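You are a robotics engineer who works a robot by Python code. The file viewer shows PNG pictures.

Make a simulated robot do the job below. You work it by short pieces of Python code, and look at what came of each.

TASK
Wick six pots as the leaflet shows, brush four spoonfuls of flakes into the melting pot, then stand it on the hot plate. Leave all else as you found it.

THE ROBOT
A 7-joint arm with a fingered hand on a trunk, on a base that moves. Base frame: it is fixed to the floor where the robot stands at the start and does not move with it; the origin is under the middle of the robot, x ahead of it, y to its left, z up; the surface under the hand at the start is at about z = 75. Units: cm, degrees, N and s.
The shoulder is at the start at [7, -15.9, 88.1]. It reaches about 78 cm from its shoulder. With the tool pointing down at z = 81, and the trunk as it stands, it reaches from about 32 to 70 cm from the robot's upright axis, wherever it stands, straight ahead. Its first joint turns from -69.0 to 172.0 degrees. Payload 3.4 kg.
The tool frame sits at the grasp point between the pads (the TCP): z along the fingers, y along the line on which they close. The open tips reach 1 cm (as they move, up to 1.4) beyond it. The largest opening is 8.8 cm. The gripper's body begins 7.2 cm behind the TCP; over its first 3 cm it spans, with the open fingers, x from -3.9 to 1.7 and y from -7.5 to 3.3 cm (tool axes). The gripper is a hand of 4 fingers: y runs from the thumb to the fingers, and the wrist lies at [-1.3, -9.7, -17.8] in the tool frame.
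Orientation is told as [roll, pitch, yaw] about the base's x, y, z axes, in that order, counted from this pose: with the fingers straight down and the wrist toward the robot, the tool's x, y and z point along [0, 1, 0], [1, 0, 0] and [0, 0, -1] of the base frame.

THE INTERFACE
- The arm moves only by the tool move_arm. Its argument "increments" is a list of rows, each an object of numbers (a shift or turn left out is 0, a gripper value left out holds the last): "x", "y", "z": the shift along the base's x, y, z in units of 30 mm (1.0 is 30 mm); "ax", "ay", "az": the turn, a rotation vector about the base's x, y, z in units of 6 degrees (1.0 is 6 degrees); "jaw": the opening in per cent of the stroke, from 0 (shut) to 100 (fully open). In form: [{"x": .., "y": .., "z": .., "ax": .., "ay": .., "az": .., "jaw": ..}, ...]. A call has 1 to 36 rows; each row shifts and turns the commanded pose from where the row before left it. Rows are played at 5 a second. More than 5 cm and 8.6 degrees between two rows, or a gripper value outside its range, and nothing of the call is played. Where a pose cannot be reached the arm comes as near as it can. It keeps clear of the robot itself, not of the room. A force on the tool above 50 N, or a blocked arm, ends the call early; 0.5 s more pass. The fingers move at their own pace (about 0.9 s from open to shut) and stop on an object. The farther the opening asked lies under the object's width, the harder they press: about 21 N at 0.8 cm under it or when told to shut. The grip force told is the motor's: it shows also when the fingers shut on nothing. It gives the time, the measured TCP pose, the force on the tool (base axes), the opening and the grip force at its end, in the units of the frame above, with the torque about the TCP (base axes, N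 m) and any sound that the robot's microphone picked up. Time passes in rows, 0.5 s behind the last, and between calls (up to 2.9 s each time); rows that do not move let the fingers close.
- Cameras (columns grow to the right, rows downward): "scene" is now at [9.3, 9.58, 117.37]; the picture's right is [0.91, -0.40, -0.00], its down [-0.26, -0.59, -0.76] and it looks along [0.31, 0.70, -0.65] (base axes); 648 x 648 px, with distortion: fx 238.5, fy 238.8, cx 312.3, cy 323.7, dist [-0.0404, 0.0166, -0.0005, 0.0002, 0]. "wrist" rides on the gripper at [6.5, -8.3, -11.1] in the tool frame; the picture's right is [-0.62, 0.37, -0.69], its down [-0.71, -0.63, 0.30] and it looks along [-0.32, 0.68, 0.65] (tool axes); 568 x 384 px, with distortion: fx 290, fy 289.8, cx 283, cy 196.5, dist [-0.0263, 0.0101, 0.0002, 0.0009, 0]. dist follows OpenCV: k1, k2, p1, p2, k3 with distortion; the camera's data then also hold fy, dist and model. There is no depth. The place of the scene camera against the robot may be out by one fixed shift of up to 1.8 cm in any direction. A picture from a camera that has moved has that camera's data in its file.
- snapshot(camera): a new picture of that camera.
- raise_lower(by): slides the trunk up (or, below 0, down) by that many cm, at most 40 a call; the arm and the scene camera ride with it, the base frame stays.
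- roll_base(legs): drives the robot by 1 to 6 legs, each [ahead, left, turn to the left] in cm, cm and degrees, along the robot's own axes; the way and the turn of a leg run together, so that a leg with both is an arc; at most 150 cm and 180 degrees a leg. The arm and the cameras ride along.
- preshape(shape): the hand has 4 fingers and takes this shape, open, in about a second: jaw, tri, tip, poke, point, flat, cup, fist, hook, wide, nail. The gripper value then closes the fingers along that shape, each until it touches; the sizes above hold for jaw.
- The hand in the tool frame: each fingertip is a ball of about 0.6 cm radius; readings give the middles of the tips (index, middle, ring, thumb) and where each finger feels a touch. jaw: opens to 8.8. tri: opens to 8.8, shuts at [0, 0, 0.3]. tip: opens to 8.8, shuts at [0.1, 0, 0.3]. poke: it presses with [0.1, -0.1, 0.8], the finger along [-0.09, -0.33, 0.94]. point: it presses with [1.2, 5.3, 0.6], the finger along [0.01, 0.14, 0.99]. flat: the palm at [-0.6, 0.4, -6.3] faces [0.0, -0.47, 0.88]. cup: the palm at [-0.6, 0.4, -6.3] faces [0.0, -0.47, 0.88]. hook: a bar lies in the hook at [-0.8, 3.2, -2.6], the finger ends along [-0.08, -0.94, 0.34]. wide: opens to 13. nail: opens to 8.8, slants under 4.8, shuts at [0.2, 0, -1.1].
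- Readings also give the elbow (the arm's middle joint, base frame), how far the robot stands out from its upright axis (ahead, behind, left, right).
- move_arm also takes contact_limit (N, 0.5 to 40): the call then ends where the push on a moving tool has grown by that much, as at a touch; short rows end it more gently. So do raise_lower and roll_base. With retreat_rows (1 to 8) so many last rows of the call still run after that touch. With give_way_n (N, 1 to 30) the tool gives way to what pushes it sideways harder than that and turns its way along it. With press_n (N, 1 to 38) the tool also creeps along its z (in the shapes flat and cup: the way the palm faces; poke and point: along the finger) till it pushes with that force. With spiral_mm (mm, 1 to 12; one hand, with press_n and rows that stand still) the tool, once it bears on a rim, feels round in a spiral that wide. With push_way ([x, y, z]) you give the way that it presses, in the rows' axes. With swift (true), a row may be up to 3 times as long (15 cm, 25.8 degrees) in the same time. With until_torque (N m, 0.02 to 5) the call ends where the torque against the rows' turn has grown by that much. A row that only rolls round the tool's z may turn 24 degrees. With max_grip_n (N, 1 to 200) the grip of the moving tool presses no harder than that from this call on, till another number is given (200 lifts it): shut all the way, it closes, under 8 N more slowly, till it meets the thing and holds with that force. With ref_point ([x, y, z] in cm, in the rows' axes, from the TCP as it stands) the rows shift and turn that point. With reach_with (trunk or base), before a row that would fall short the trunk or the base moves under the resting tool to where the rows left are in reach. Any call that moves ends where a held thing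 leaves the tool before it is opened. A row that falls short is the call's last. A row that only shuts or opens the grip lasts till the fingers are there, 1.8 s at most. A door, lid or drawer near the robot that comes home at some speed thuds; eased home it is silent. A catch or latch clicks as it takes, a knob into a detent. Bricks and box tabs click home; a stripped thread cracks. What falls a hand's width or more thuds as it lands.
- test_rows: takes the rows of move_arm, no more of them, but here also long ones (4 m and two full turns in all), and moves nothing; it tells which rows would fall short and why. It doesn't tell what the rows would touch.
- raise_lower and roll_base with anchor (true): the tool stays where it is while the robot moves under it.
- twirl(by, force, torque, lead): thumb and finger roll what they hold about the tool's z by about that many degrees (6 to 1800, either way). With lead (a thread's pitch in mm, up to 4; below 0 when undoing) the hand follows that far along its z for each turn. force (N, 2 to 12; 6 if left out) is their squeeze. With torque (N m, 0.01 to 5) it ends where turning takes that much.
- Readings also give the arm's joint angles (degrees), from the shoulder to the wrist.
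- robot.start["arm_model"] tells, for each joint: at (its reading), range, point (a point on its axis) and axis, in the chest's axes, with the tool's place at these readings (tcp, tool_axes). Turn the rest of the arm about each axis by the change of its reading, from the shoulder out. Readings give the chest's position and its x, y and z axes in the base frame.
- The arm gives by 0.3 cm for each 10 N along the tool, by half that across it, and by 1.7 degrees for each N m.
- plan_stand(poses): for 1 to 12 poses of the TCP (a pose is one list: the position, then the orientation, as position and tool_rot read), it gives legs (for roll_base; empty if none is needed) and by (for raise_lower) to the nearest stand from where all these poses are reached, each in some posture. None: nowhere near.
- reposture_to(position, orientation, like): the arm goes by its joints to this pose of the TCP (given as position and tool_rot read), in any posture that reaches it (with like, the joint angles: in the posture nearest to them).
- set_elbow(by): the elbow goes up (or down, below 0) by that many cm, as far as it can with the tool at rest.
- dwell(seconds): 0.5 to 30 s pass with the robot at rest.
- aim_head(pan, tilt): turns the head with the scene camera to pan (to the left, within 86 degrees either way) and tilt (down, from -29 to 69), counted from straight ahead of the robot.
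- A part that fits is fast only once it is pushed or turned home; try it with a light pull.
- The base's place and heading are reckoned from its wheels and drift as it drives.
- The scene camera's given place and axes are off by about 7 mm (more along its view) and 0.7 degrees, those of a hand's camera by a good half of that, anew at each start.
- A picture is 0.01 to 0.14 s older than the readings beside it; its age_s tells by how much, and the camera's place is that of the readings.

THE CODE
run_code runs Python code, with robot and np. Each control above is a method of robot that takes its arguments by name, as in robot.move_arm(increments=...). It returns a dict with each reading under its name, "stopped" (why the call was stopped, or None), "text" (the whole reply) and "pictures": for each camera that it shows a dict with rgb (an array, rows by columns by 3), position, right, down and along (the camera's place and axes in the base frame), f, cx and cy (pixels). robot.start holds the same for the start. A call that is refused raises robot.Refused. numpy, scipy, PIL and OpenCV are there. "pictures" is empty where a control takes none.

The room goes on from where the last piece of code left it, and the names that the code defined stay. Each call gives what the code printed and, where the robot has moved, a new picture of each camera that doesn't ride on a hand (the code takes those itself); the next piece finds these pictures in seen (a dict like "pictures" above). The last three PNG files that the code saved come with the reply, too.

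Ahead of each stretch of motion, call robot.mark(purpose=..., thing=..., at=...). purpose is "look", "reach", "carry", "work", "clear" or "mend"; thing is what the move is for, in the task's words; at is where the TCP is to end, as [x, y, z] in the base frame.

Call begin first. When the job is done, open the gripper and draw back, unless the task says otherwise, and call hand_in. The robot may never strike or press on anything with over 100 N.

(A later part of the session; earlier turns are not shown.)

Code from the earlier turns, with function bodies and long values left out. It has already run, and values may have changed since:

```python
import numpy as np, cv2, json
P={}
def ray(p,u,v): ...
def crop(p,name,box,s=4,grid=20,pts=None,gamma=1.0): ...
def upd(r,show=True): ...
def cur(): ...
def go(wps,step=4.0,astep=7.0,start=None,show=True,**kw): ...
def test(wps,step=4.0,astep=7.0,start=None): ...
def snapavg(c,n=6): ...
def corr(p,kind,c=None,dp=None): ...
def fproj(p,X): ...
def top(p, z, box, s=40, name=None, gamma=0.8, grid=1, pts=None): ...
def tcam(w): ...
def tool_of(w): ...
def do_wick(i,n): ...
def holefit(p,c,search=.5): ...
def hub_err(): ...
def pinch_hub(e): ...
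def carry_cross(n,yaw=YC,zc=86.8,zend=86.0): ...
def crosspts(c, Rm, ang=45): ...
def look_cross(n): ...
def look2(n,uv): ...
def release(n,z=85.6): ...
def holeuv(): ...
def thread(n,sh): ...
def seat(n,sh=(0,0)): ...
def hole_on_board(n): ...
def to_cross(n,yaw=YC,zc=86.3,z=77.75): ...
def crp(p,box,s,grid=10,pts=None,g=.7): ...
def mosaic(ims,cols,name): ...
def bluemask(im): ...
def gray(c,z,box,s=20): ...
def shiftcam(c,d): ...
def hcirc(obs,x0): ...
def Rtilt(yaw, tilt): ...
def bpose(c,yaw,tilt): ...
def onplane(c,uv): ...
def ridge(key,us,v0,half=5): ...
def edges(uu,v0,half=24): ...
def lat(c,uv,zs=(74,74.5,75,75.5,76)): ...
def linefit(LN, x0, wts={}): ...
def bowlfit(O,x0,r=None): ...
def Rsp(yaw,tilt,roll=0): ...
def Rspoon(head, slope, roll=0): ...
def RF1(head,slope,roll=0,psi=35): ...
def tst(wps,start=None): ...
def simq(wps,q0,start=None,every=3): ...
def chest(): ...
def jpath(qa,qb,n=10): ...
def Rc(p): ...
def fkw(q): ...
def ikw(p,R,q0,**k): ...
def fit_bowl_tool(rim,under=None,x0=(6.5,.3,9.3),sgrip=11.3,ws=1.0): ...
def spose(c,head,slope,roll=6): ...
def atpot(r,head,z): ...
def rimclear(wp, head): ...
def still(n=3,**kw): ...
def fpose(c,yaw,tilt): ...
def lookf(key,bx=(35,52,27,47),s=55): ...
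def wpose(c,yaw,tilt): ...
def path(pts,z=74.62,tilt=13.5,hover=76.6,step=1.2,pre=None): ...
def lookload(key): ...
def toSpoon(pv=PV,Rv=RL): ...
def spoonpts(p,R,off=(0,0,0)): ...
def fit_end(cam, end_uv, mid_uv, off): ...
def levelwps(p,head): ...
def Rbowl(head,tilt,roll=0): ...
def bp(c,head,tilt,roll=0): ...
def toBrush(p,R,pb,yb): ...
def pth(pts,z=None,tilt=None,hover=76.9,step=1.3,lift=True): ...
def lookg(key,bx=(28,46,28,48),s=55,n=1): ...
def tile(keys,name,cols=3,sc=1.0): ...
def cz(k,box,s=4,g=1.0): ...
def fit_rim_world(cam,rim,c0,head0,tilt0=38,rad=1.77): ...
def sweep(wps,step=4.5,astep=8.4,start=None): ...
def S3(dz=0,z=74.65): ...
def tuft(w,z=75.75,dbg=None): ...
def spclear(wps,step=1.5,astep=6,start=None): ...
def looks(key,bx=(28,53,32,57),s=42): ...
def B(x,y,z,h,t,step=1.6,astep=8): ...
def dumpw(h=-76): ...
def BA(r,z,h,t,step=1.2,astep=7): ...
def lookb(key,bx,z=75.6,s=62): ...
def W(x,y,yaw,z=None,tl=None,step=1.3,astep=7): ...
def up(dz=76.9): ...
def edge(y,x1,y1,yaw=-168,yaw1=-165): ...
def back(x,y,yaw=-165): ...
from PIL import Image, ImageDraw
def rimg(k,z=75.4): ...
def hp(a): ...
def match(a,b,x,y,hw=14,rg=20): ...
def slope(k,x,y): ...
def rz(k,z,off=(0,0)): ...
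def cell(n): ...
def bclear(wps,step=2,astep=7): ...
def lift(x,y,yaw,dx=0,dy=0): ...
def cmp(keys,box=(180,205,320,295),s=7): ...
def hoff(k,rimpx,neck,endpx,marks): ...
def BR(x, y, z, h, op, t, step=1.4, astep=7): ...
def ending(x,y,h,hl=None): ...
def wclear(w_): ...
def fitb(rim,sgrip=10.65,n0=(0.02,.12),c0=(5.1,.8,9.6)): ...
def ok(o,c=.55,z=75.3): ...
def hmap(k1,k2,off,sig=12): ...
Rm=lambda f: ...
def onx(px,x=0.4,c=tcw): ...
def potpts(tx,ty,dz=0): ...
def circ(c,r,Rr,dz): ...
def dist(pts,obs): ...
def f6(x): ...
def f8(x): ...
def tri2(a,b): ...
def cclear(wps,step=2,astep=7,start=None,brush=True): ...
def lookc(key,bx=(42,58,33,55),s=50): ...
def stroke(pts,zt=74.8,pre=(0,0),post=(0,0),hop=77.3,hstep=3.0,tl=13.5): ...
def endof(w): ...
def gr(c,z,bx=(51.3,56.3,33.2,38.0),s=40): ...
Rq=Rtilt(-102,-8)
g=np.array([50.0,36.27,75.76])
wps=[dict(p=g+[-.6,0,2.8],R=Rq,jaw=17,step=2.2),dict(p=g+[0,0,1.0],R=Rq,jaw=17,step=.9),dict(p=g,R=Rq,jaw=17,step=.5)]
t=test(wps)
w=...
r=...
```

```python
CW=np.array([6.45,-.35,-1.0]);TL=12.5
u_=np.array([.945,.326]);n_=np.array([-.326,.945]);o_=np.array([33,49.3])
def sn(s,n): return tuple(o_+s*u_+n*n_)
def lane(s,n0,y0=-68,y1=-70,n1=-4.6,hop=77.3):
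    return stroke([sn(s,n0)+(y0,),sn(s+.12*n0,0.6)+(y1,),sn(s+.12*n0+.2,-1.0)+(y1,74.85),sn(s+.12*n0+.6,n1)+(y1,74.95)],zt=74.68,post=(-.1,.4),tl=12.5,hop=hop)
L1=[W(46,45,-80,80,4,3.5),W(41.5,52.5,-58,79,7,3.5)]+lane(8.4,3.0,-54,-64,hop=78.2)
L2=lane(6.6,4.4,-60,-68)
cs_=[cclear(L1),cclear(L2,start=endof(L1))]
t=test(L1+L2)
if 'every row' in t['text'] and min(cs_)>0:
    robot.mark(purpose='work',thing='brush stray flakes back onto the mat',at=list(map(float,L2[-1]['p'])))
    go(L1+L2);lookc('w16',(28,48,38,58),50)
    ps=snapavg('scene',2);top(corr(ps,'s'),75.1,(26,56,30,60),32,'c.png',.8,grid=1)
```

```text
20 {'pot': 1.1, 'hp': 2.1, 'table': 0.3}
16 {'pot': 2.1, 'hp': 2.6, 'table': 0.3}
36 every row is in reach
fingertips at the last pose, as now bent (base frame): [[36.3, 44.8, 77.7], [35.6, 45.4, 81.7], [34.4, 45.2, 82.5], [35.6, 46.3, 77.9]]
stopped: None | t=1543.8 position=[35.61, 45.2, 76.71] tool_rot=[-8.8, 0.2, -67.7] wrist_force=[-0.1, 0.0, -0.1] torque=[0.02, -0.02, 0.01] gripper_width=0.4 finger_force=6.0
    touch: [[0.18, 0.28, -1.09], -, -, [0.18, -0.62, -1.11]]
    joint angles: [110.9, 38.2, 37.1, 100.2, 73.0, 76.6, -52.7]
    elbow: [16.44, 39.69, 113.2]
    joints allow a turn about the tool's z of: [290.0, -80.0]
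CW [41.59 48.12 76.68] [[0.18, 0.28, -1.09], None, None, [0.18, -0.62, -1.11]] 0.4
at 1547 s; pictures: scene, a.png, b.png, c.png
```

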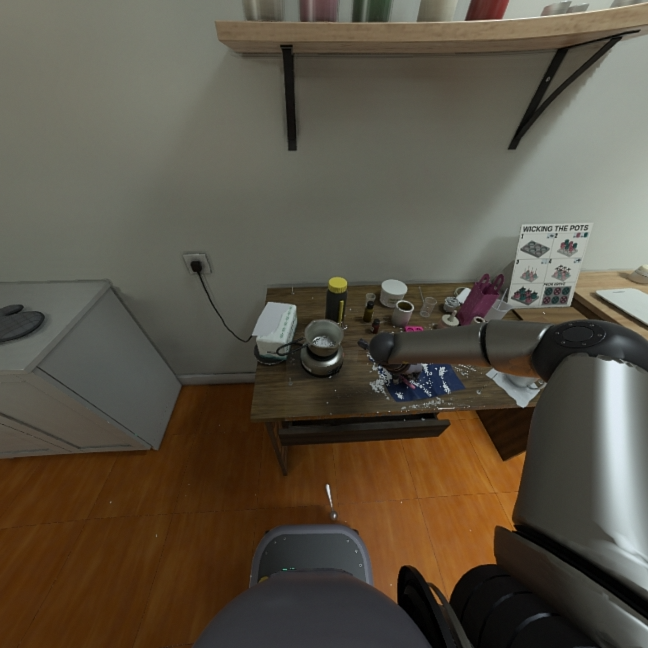

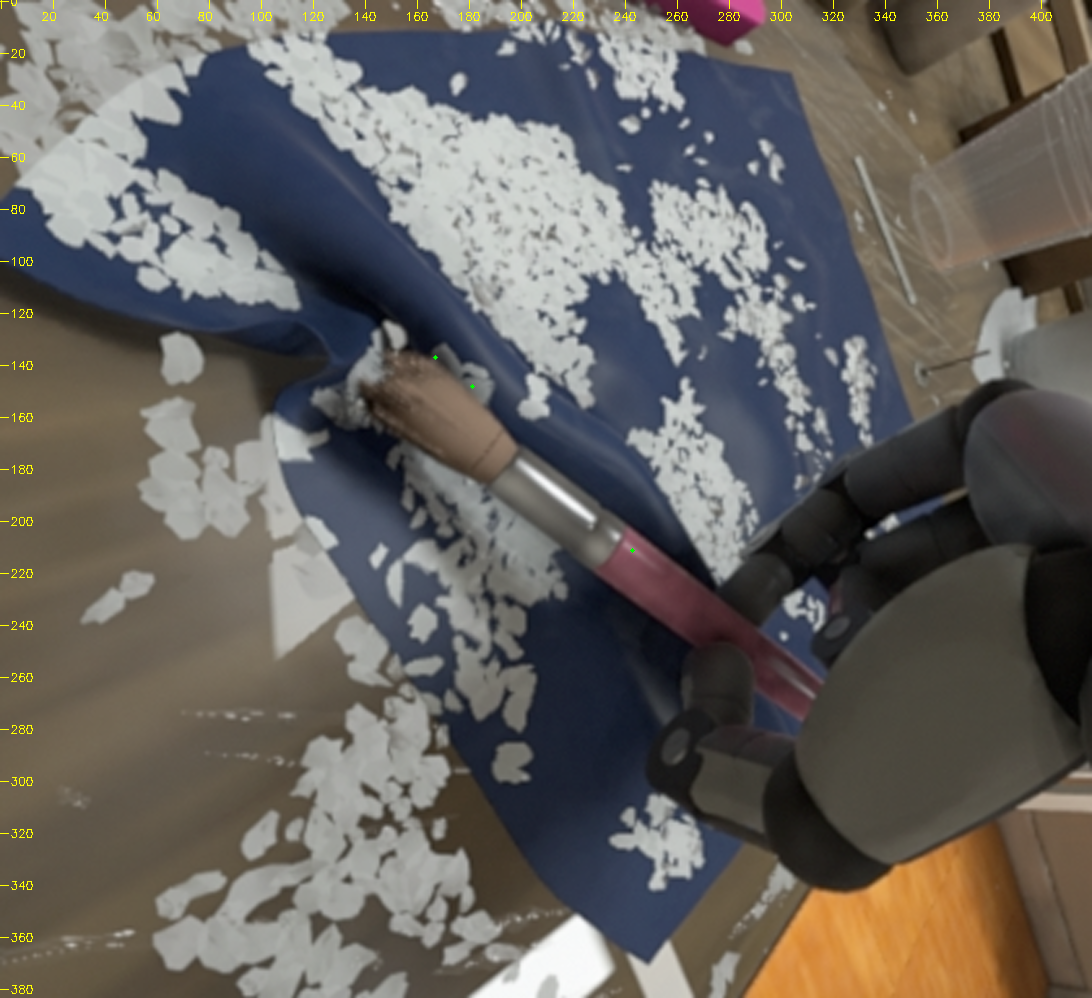

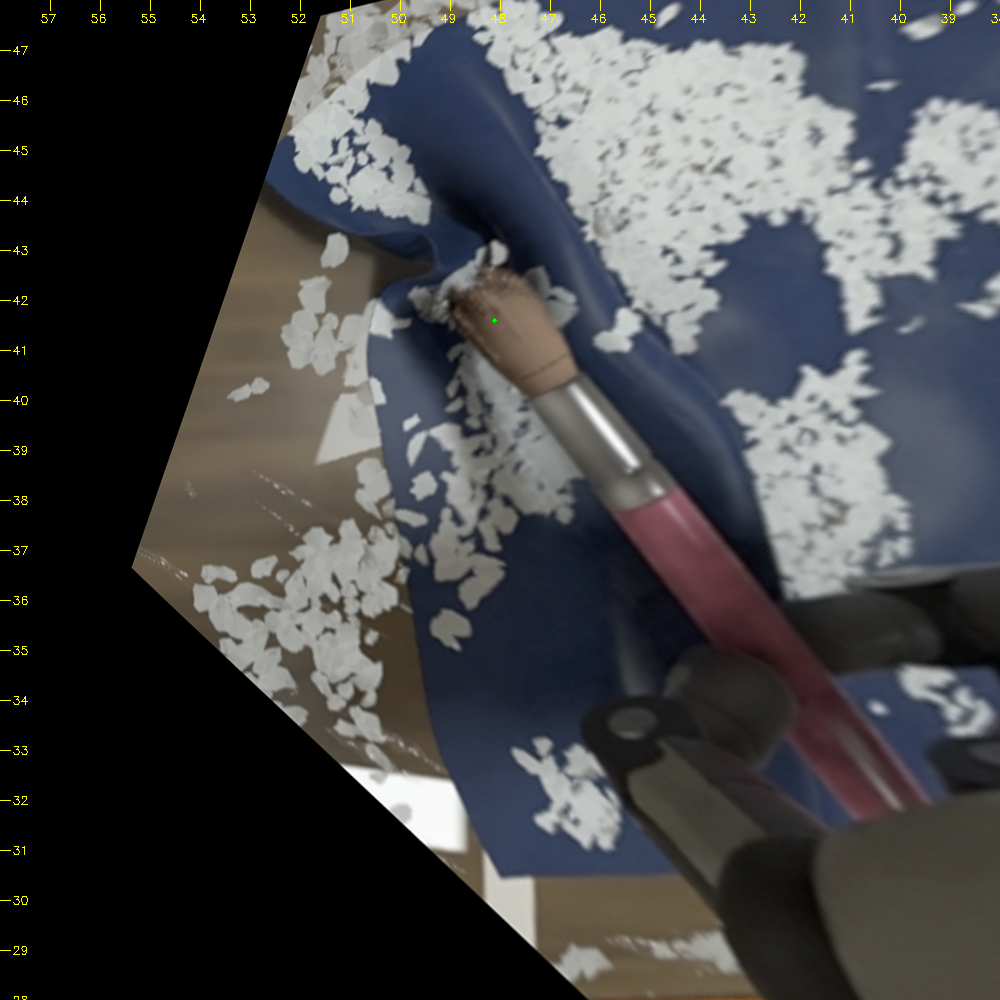

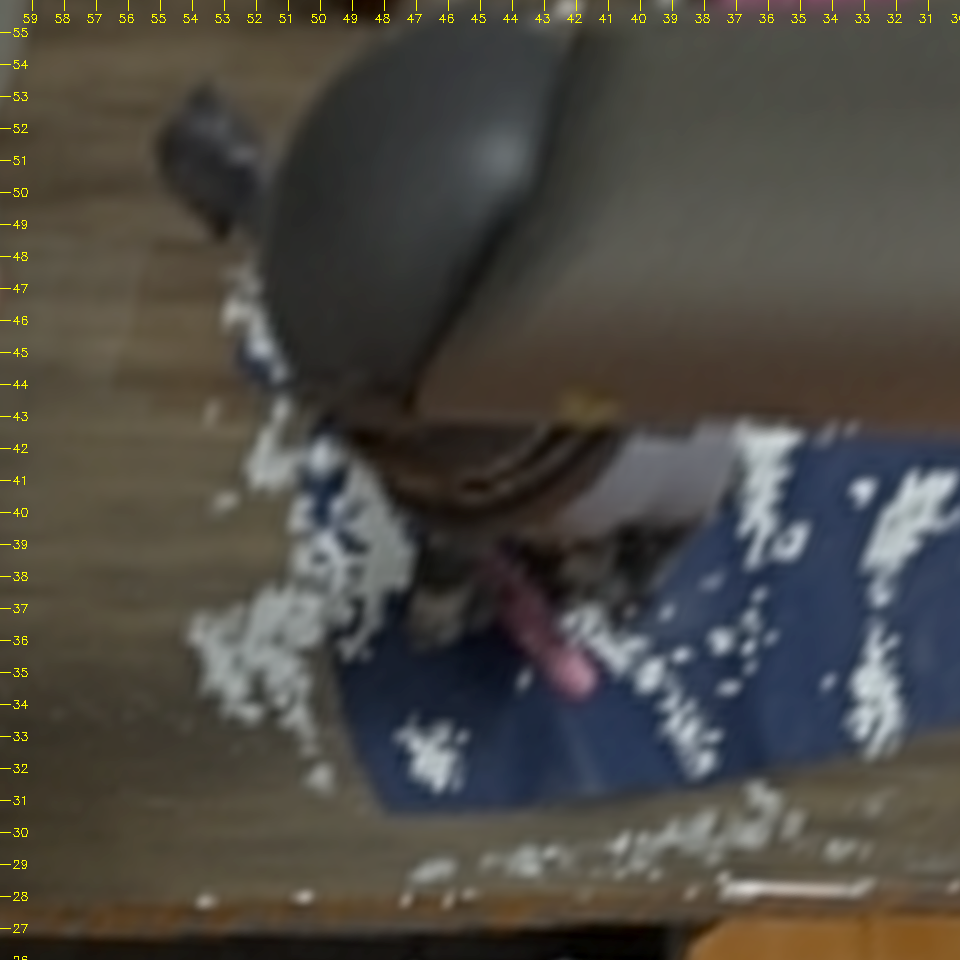

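```python
tcw=tcam(P['w16'])
for nm,px in [('tip',(148,144)),('tuft',(166,159)),('base',(194,178)),('joint',(234,210))]:
    o,d=ray(tcw,*px);print(nm,[np.round(o+d*(y-o[1])/d[1],2) for y in (-.15,-.45,-.75)])
CW=np.array([6.5,-.4,-.3]);TL=0
x,y=sn(4.7,5.2)
w=[W(40,50.5,-68,78.2,2,2.5),W(x,y,-68,77.2,0,2.5),W(x,y,-68,76.2,0,1.0),W(x,y,-68,75.45,0,.4)]
c=cclear(w);t=test(w)
if 'every row' in t['text'] and c>0:
    go(w[:2],show=False);wa=snapavg('wrist',1)
    go(w[2:]);wb=snapavg('wrist',1);P['w17']=wb
    pts=fproj(tcam(wb),np.array([CW,CW+[0,0,-.3]]))
    Image.fromarray(np.hstack([crop(q,'a.png',(120,100,260,240),4.5,20,pts,.8) for q in (wa,wb)])).save('a.png')
    top(corr(wb,'w'),75.1,(28,46,42,58),55,'b.png',.8,grid=1)
    print(tool_of(wb)[0]+tool_of(wb)[1]@CW)
```

```text
tip [array([ 7.52, -0.15,  0.8 ]), array([ 7.48, -0.45,  0.36]), array([ 7.43, -0.75, -0.08])]
tuft [array([ 6.54, -0.15,  0.62]), array([ 6.53, -0.45,  0.18]), array([ 6.52, -0.75, -0.25])]
base [array([ 5.13, -0.15,  0.09]), array([ 5.17, -0.45, -0.32]), array([ 5.21, -0.75, -0.74])]
joint [array([ 2.85, -0.15, -0.41]), array([ 2.98, -0.45, -0.81]), array([ 3.11, -0.75, -1.21])]
8 {'table': 0.4}
8 every row is in reach
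fingertips at the last pose, as now bent (base frame): [[30.4, 52.5, 76.2], [29.1, 52.9, 80.1], [27.8, 52.5, 80.7], [29.6, 54.1, 76.4]]
stopped: None | t=1553.2 position=[29.89, 52.84, 75.32] tool_rot=[-0.7, 0.2, -68.2] wrist_force=[0.2, 0.3, -0.3] torque=[-0.02, -0.03, 0.01] gripper_width=0.4 finger_force=6.0
    touch: [[0.2, 0.32, -1.05], -, -, [0.17, -0.62, -1.14]]
    joint angles: [109.4, 35.1, 39.3, 117.9, 66.0, 80.4, -26.8]
    elbow: [17.55, 41.17, 112.73]
    joints allow a turn about the tool's z of: [240.0, -290.0]
[35.92 55.72 75.43]
at 1553 s; pictures: scene, a.png, b.png
```

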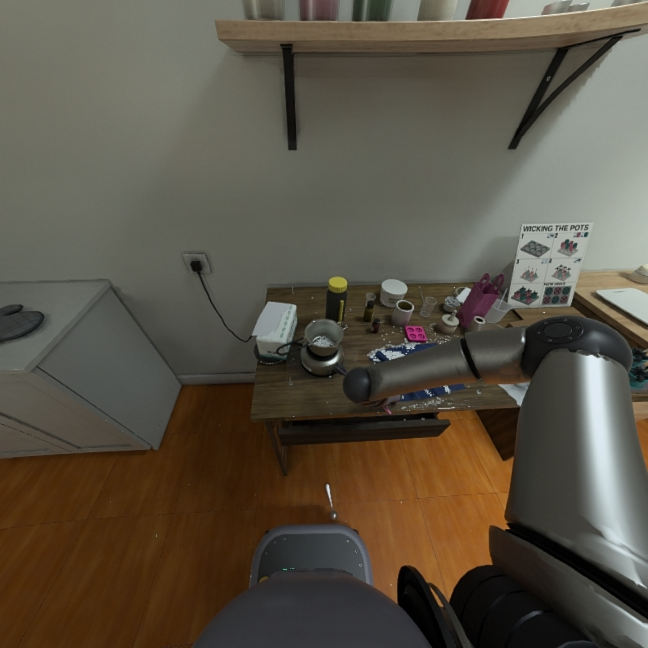

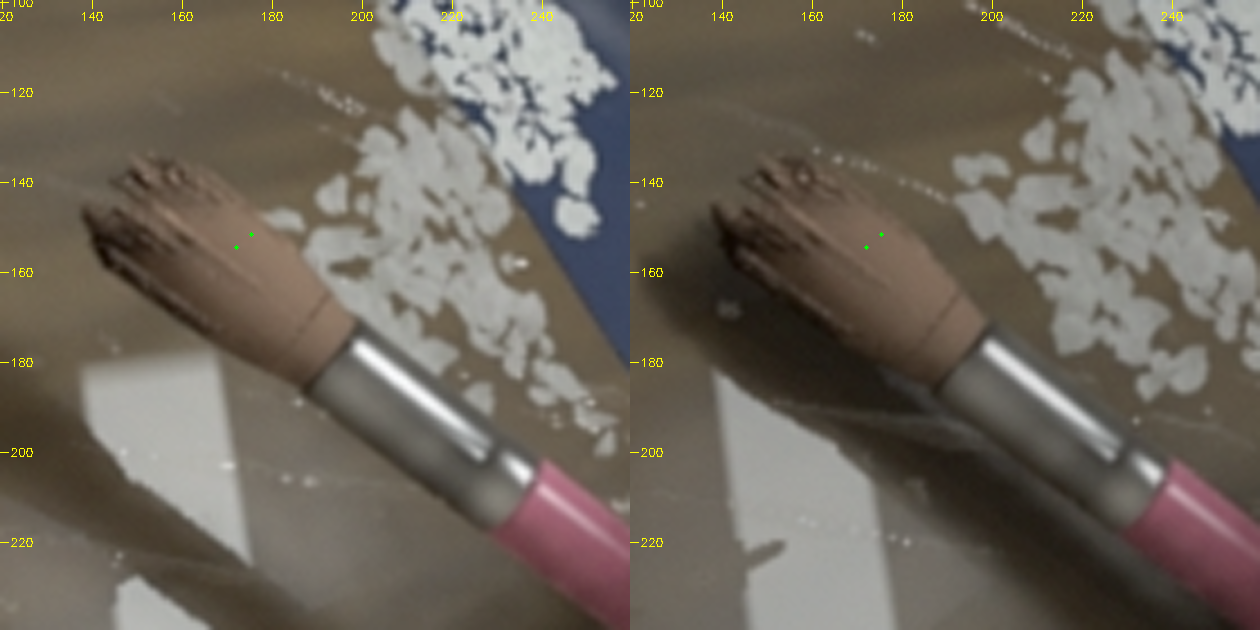

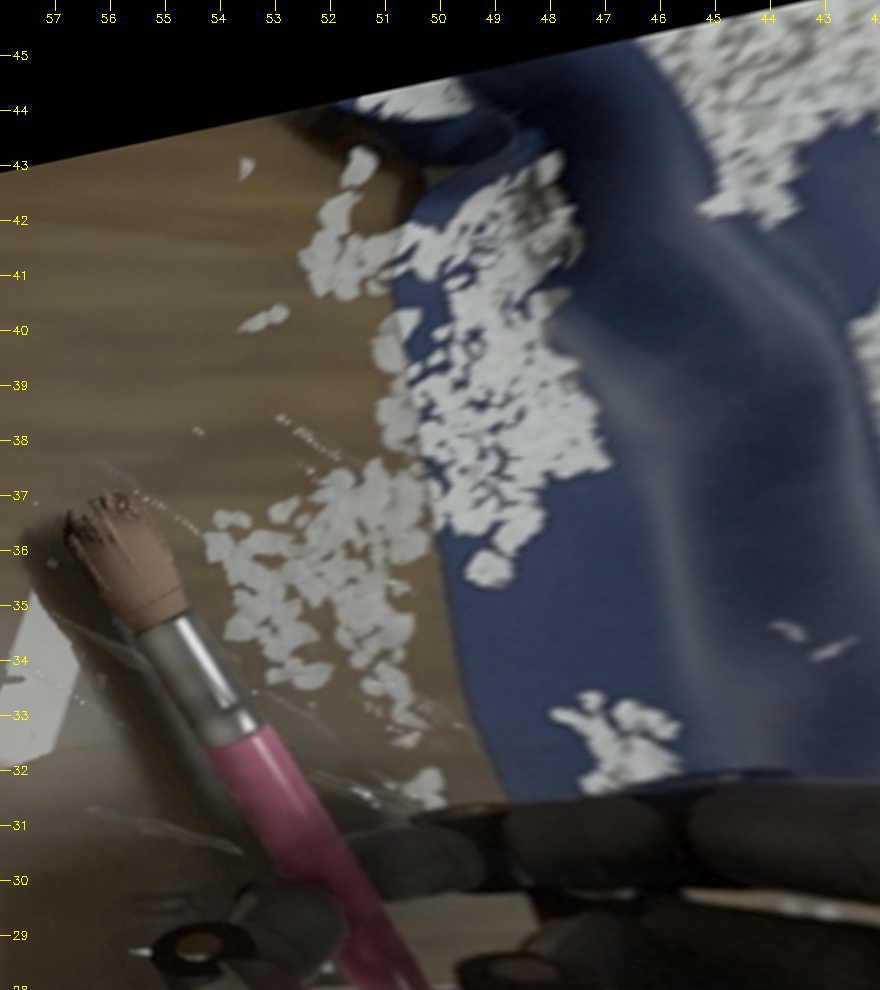

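```python
CW=np.array([6.5,-1.05,-.68]);TL=3
def lane2(pts,zt=75.42,zm=75.62,hop=77.2,first=False):
    # pts: (x,y,yaw,onmat)
    x,y,yaw,_=pts[0]
    w=[] if first else [W(x,y,yaw,hop,TL-2,3.0,8),W(x,y,yaw,76.1,TL,1.2)]
    w.append(W(x,y,yaw,zt,TL,.6))
    for x,y,yaw,m in pts[1:]: w.append(W(x,y,yaw,zm if m else zt,TL,1.3))
    w.append(W(x,y,yaw,77.0,TL-1,.9))
    return w
L3=lane2([(36.4,55.3,-76,0),(37.0,51.2,-80,0),(37.2,50.0,-80,1),(37.4,48.6,-80,1)],first=True)
L4=lane2([(34.6,54.9,-78,0),(35.2,50.8,-80,0),(35.4,49.7,-80,1),(35.8,47.6,-80,1)])
c=cclear(L3+L4);t=test(L3+L4)
if 'every row' in t['text'] and c>0:
    go(L3+L4[:1],show=False);P['w18']=snapavg('wrist',1);top(corr(P['w18'],'w'),75.1,(28,46,42,58),55,'c.png',.8,grid=1)
    go(L4[1:]);lookc('w19',(28,46,42,58),55)
```

```text
25 {'table': 0.3}
25 every row is in reach
fingertips at the last pose, as now bent (base frame): [[30.1, 44.9, 77.4], [29.0, 45.6, 81.4], [27.7, 45.5, 82.0], [29.6, 46.5, 77.6]]
stopped: None | t=1564.6 position=[29.45, 45.24, 76.58] tool_rot=[-2.0, 0.2, -80.1] wrist_force=[0.0, 0.2, -1.4] torque=[0.0, 0.03, -0.01] gripper_width=0.4 finger_force=5.7
    touch: [[0.3, 0.26, -1.03], -, -, [0.16, -0.63, -1.19]]
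    joint angles: [114.5, 46.5, 34.8, 116.2, 68.7, 81.7, -31.0]
    elbow: [13.51, 36.62, 113.21]
    joints allow a turn about the tool's z of: [240.0, -280.0]
CW [35.63 47.34 77.01] [[0.3, 0.26, -1.03], None, None, [0.16, -0.63, -1.19]] 0.4
at 1565 s; pictures: scene, c.png, a.png, b.png
```

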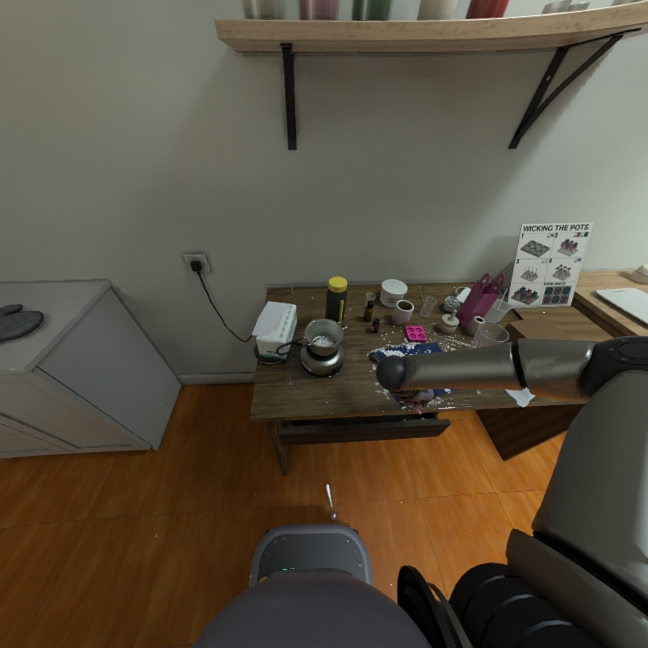

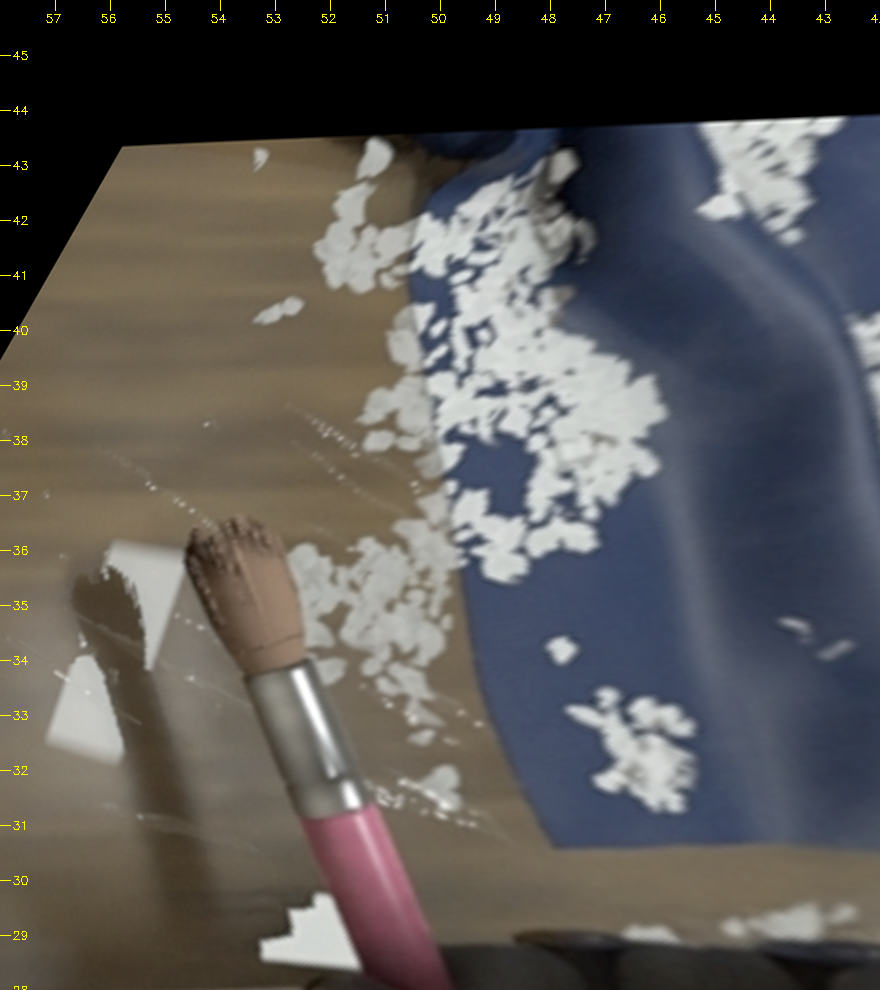

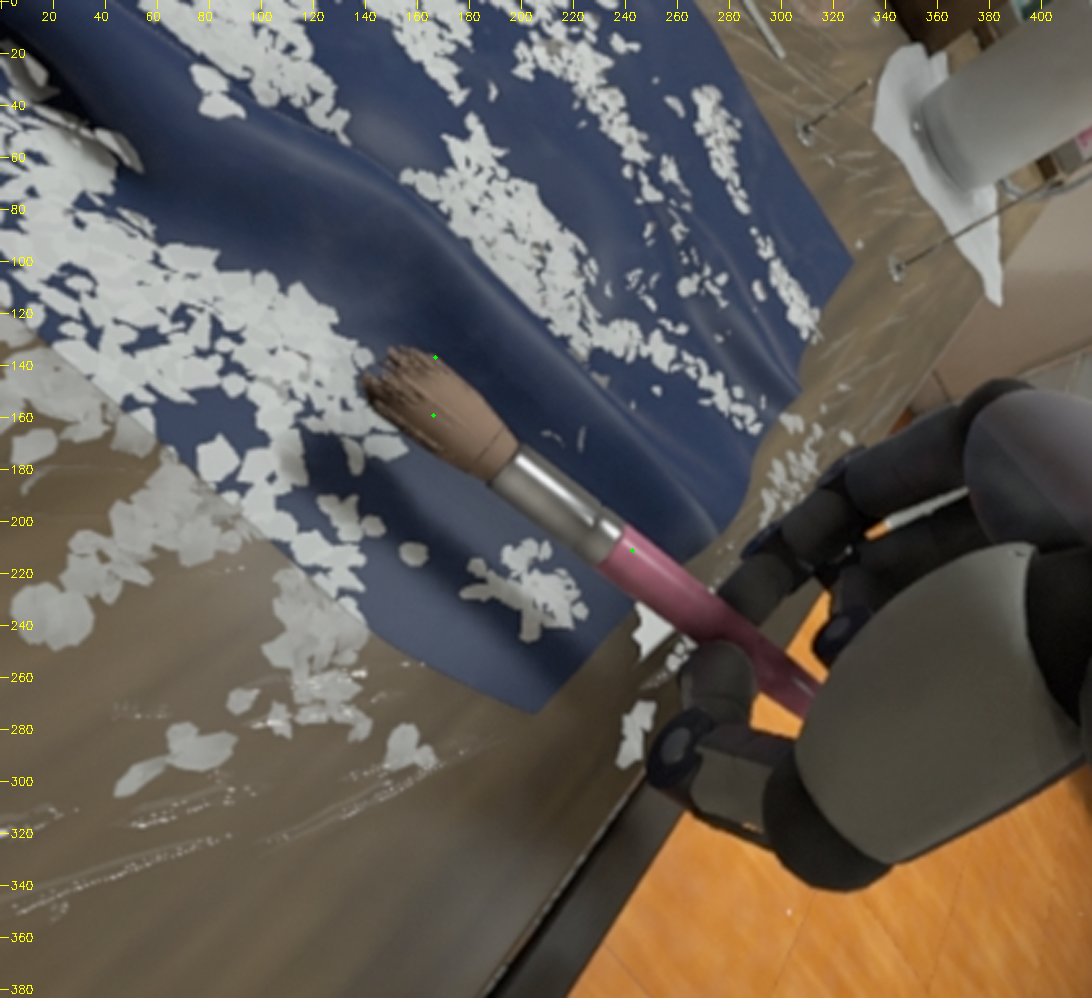

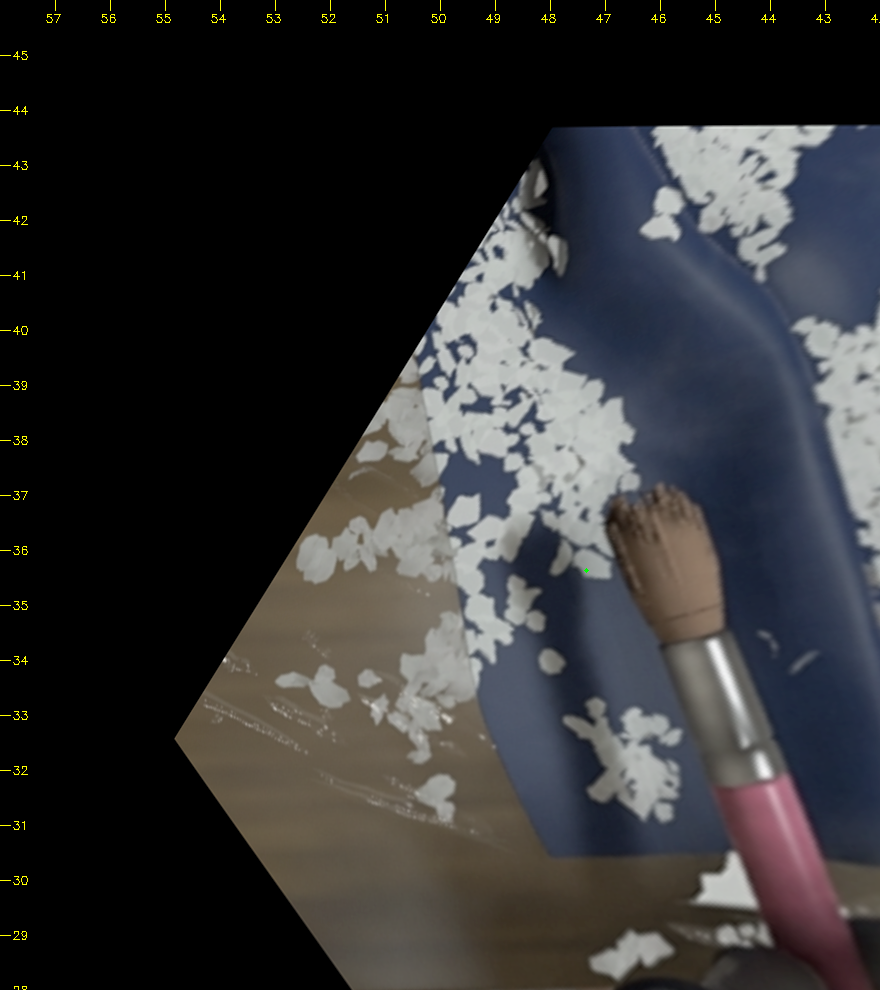

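```python
TL=1.1
L5=lane2([(36.0,53.7,-82,0),(36.4,51.0,-83,0),(36.6,49.9,-83,1),(36.9,48.0,-83,1)],zt=75.35,zm=75.52)
L6=lane2([(33.7,53.6,-80,0),(34.0,50.5,-80,0),(34.2,49.4,-80,1),(34.8,47.3,-80,1)],zt=75.35,zm=75.52)
c=cclear(L5+L6);t=test(L5+L6)
if 'every row' in t['text'] and c>-.05:
    go(L5+L6[:1],show=False);P['w20']=snapavg('wrist',1);top(corr(P['w20'],'w'),75.1,(28,46,42,58),55,'c.png',.8,grid=1)
    go(L6[1:]);lookc('w21',(26,44,40,56),55)
```

```text
28 {'table': 0.0}
28 every row is in reach
fingertips at the last pose, as now bent (base frame): [[29.0, 44.5, 77.3], [27.7, 45.2, 81.2], [26.4, 45.1, 81.8], [28.5, 46.1, 77.5]]
stopped: None | t=1576.5 position=[28.51, 45.13, 76.17] tool_rot=[0.1, 0.3, -80.2] wrist_force=[0.6, -0.4, 0.5] torque=[0.05, -0.01, -0.03] gripper_width=0.39 finger_force=6.3
    touch: [[0.18, 0.27, -1.12], -, -, [0.09, -0.61, -1.06]]
    joint angles: [115.1, 48.0, 33.6, 119.3, 65.8, 81.3, -27.6]
    elbow: [12.95, 36.4, 113.3]
    joints allow a turn about the tool's z of: [240.0, -290.0]
CW [34.74 47.34 76.92] [[0.18, 0.27, -1.12], None, None, [0.09, -0.61, -1.06]] 0.39
at 1577 s; pictures: scene, c.png, a.png, b.png
```

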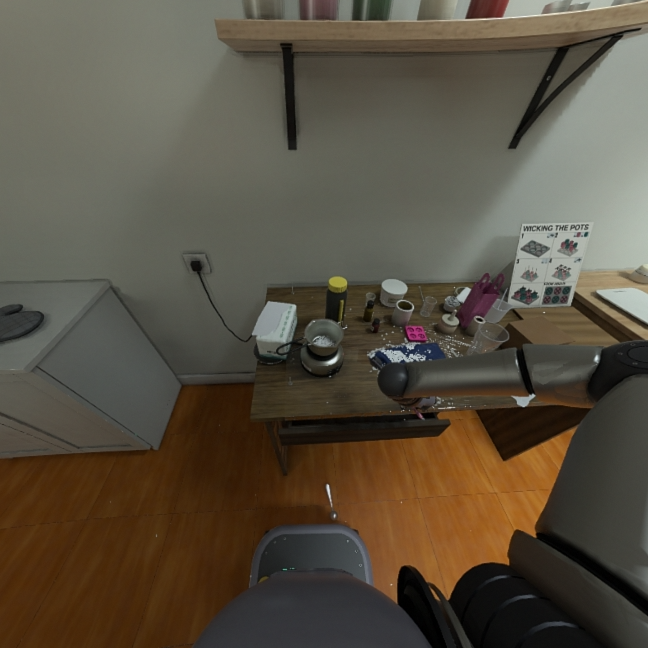

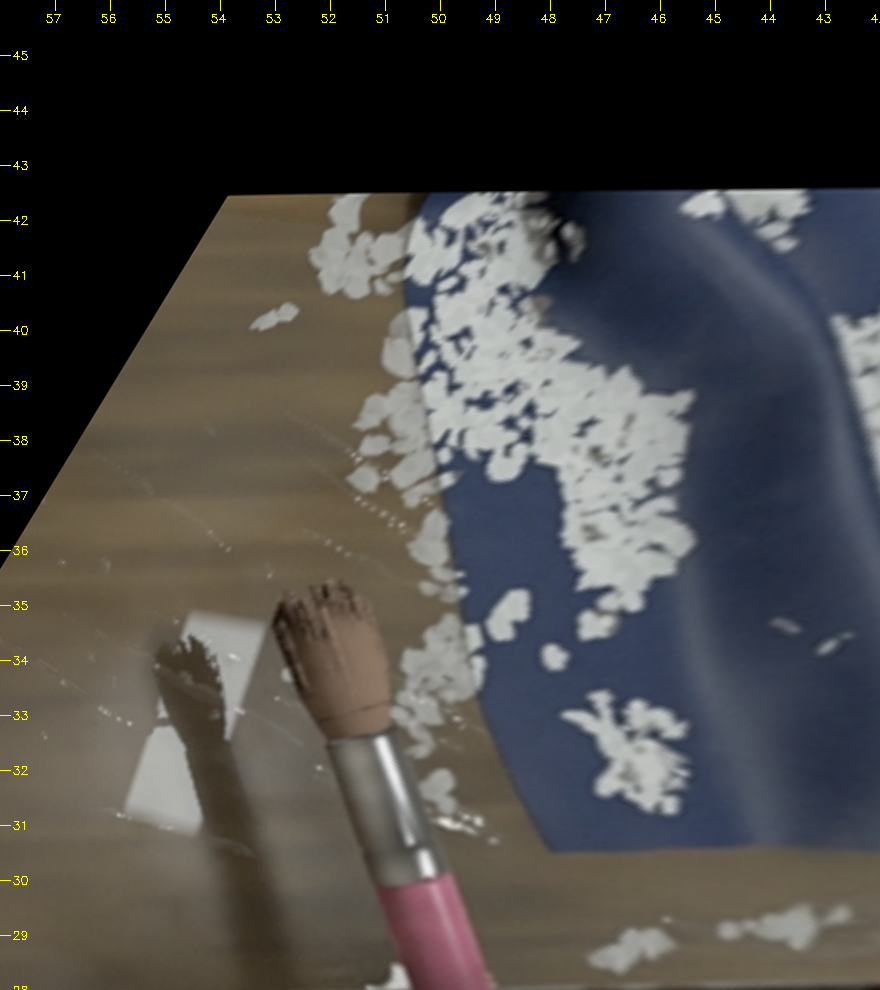

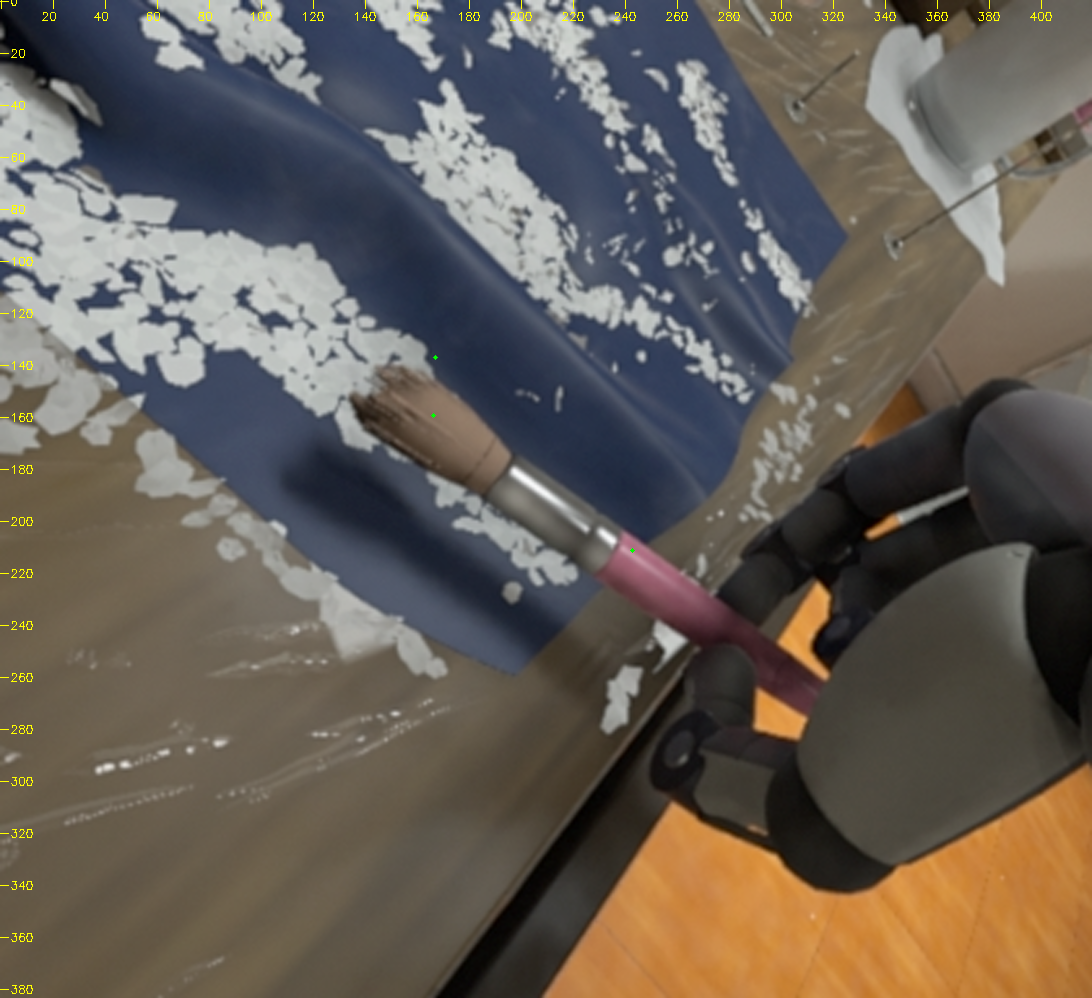

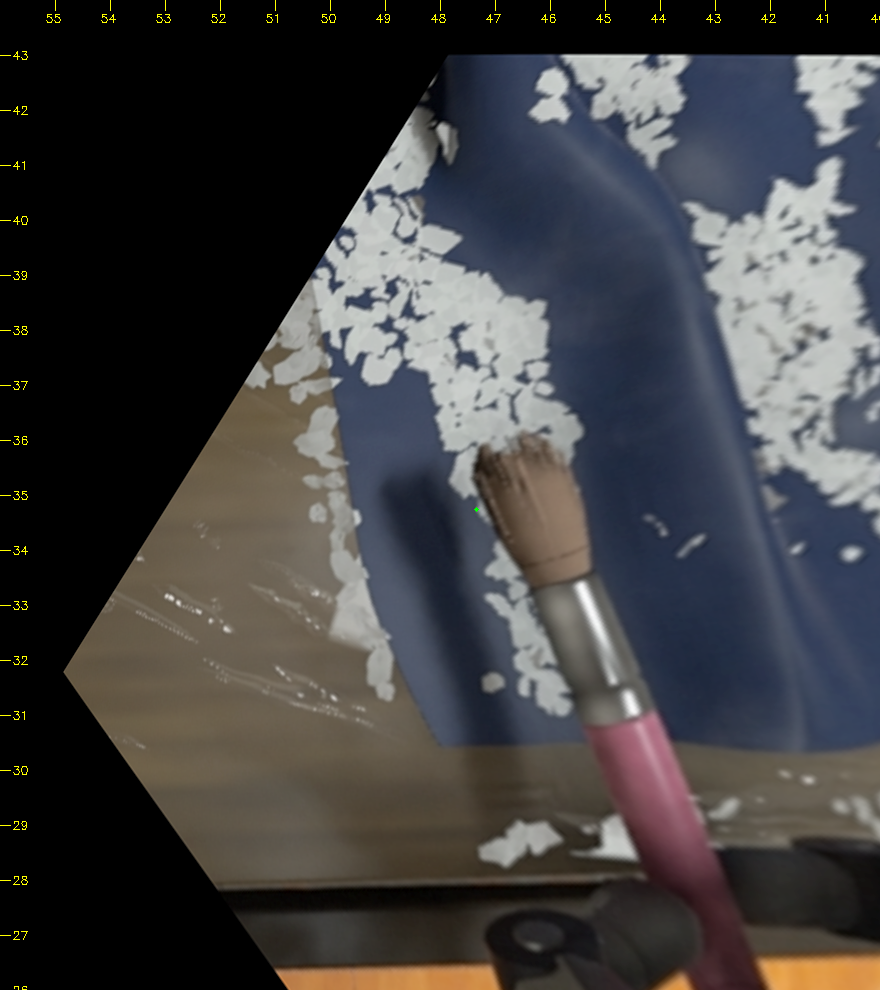

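```python
CW=np.array([6.5,-1.2,-.6])
F=[W(39,47,-80,78.0,8,2.5),W(42.0,47.2,-80,77.4,11,2),W(42.0,47.2,-80,75.9,12,.9),W(42.0,47.3,-80,75.0,12,.45),W(42.6,49.0,-80,75.0,12,.5),W(42.6,49.0,-80,77.6,8,.9)]
c=cclear(F);t=test(F)
if 'every row' in t['text'] and c>0:
    robot.mark(purpose='mend',thing='the rucked mat',at=list(map(float,F[-2]['p'])))
    go(F);lookc('w22',(30,52,38,58),45)
    ps=snapavg('scene',2);top(corr(ps,'s'),75.1,(26,56,30,60),32,'c.png',.8,grid=1)
```

```text
16 {'table': 0.9}
16 every row is in reach
fingertips at the last pose, as now bent (base frame): [[37.0, 46.1, 78.9], [36.3, 46.9, 83.0], [35.1, 46.8, 83.7], [36.5, 47.7, 79.1]]
stopped: None | t=1583.7 position=[36.38, 46.88, 78.05] tool_rot=[-8.1, 0.1, -80.0] wrist_force=[-0.9, 1.0, 0.1] torque=[0.01, -0.01, 0.0] gripper_width=0.33 finger_force=5.9
    touch: [[0.32, 0.28, -1.14], -, -, [0.26, -0.56, -1.12]]
    joint angles: [109.9, 34.0, 40.4, 94.1, 82.2, 82.3, -46.7]
    elbow: [17.55, 41.76, 112.93]
    joints allow a turn about the tool's z of: [270.0, -90.0]
CW [42.81 49.08 77.68] [[0.32, 0.28, -1.14], None, None, [0.26, -0.56, -1.12]] 0.33
at 1587 s; pictures: scene, a.png, b.png, c.png
```

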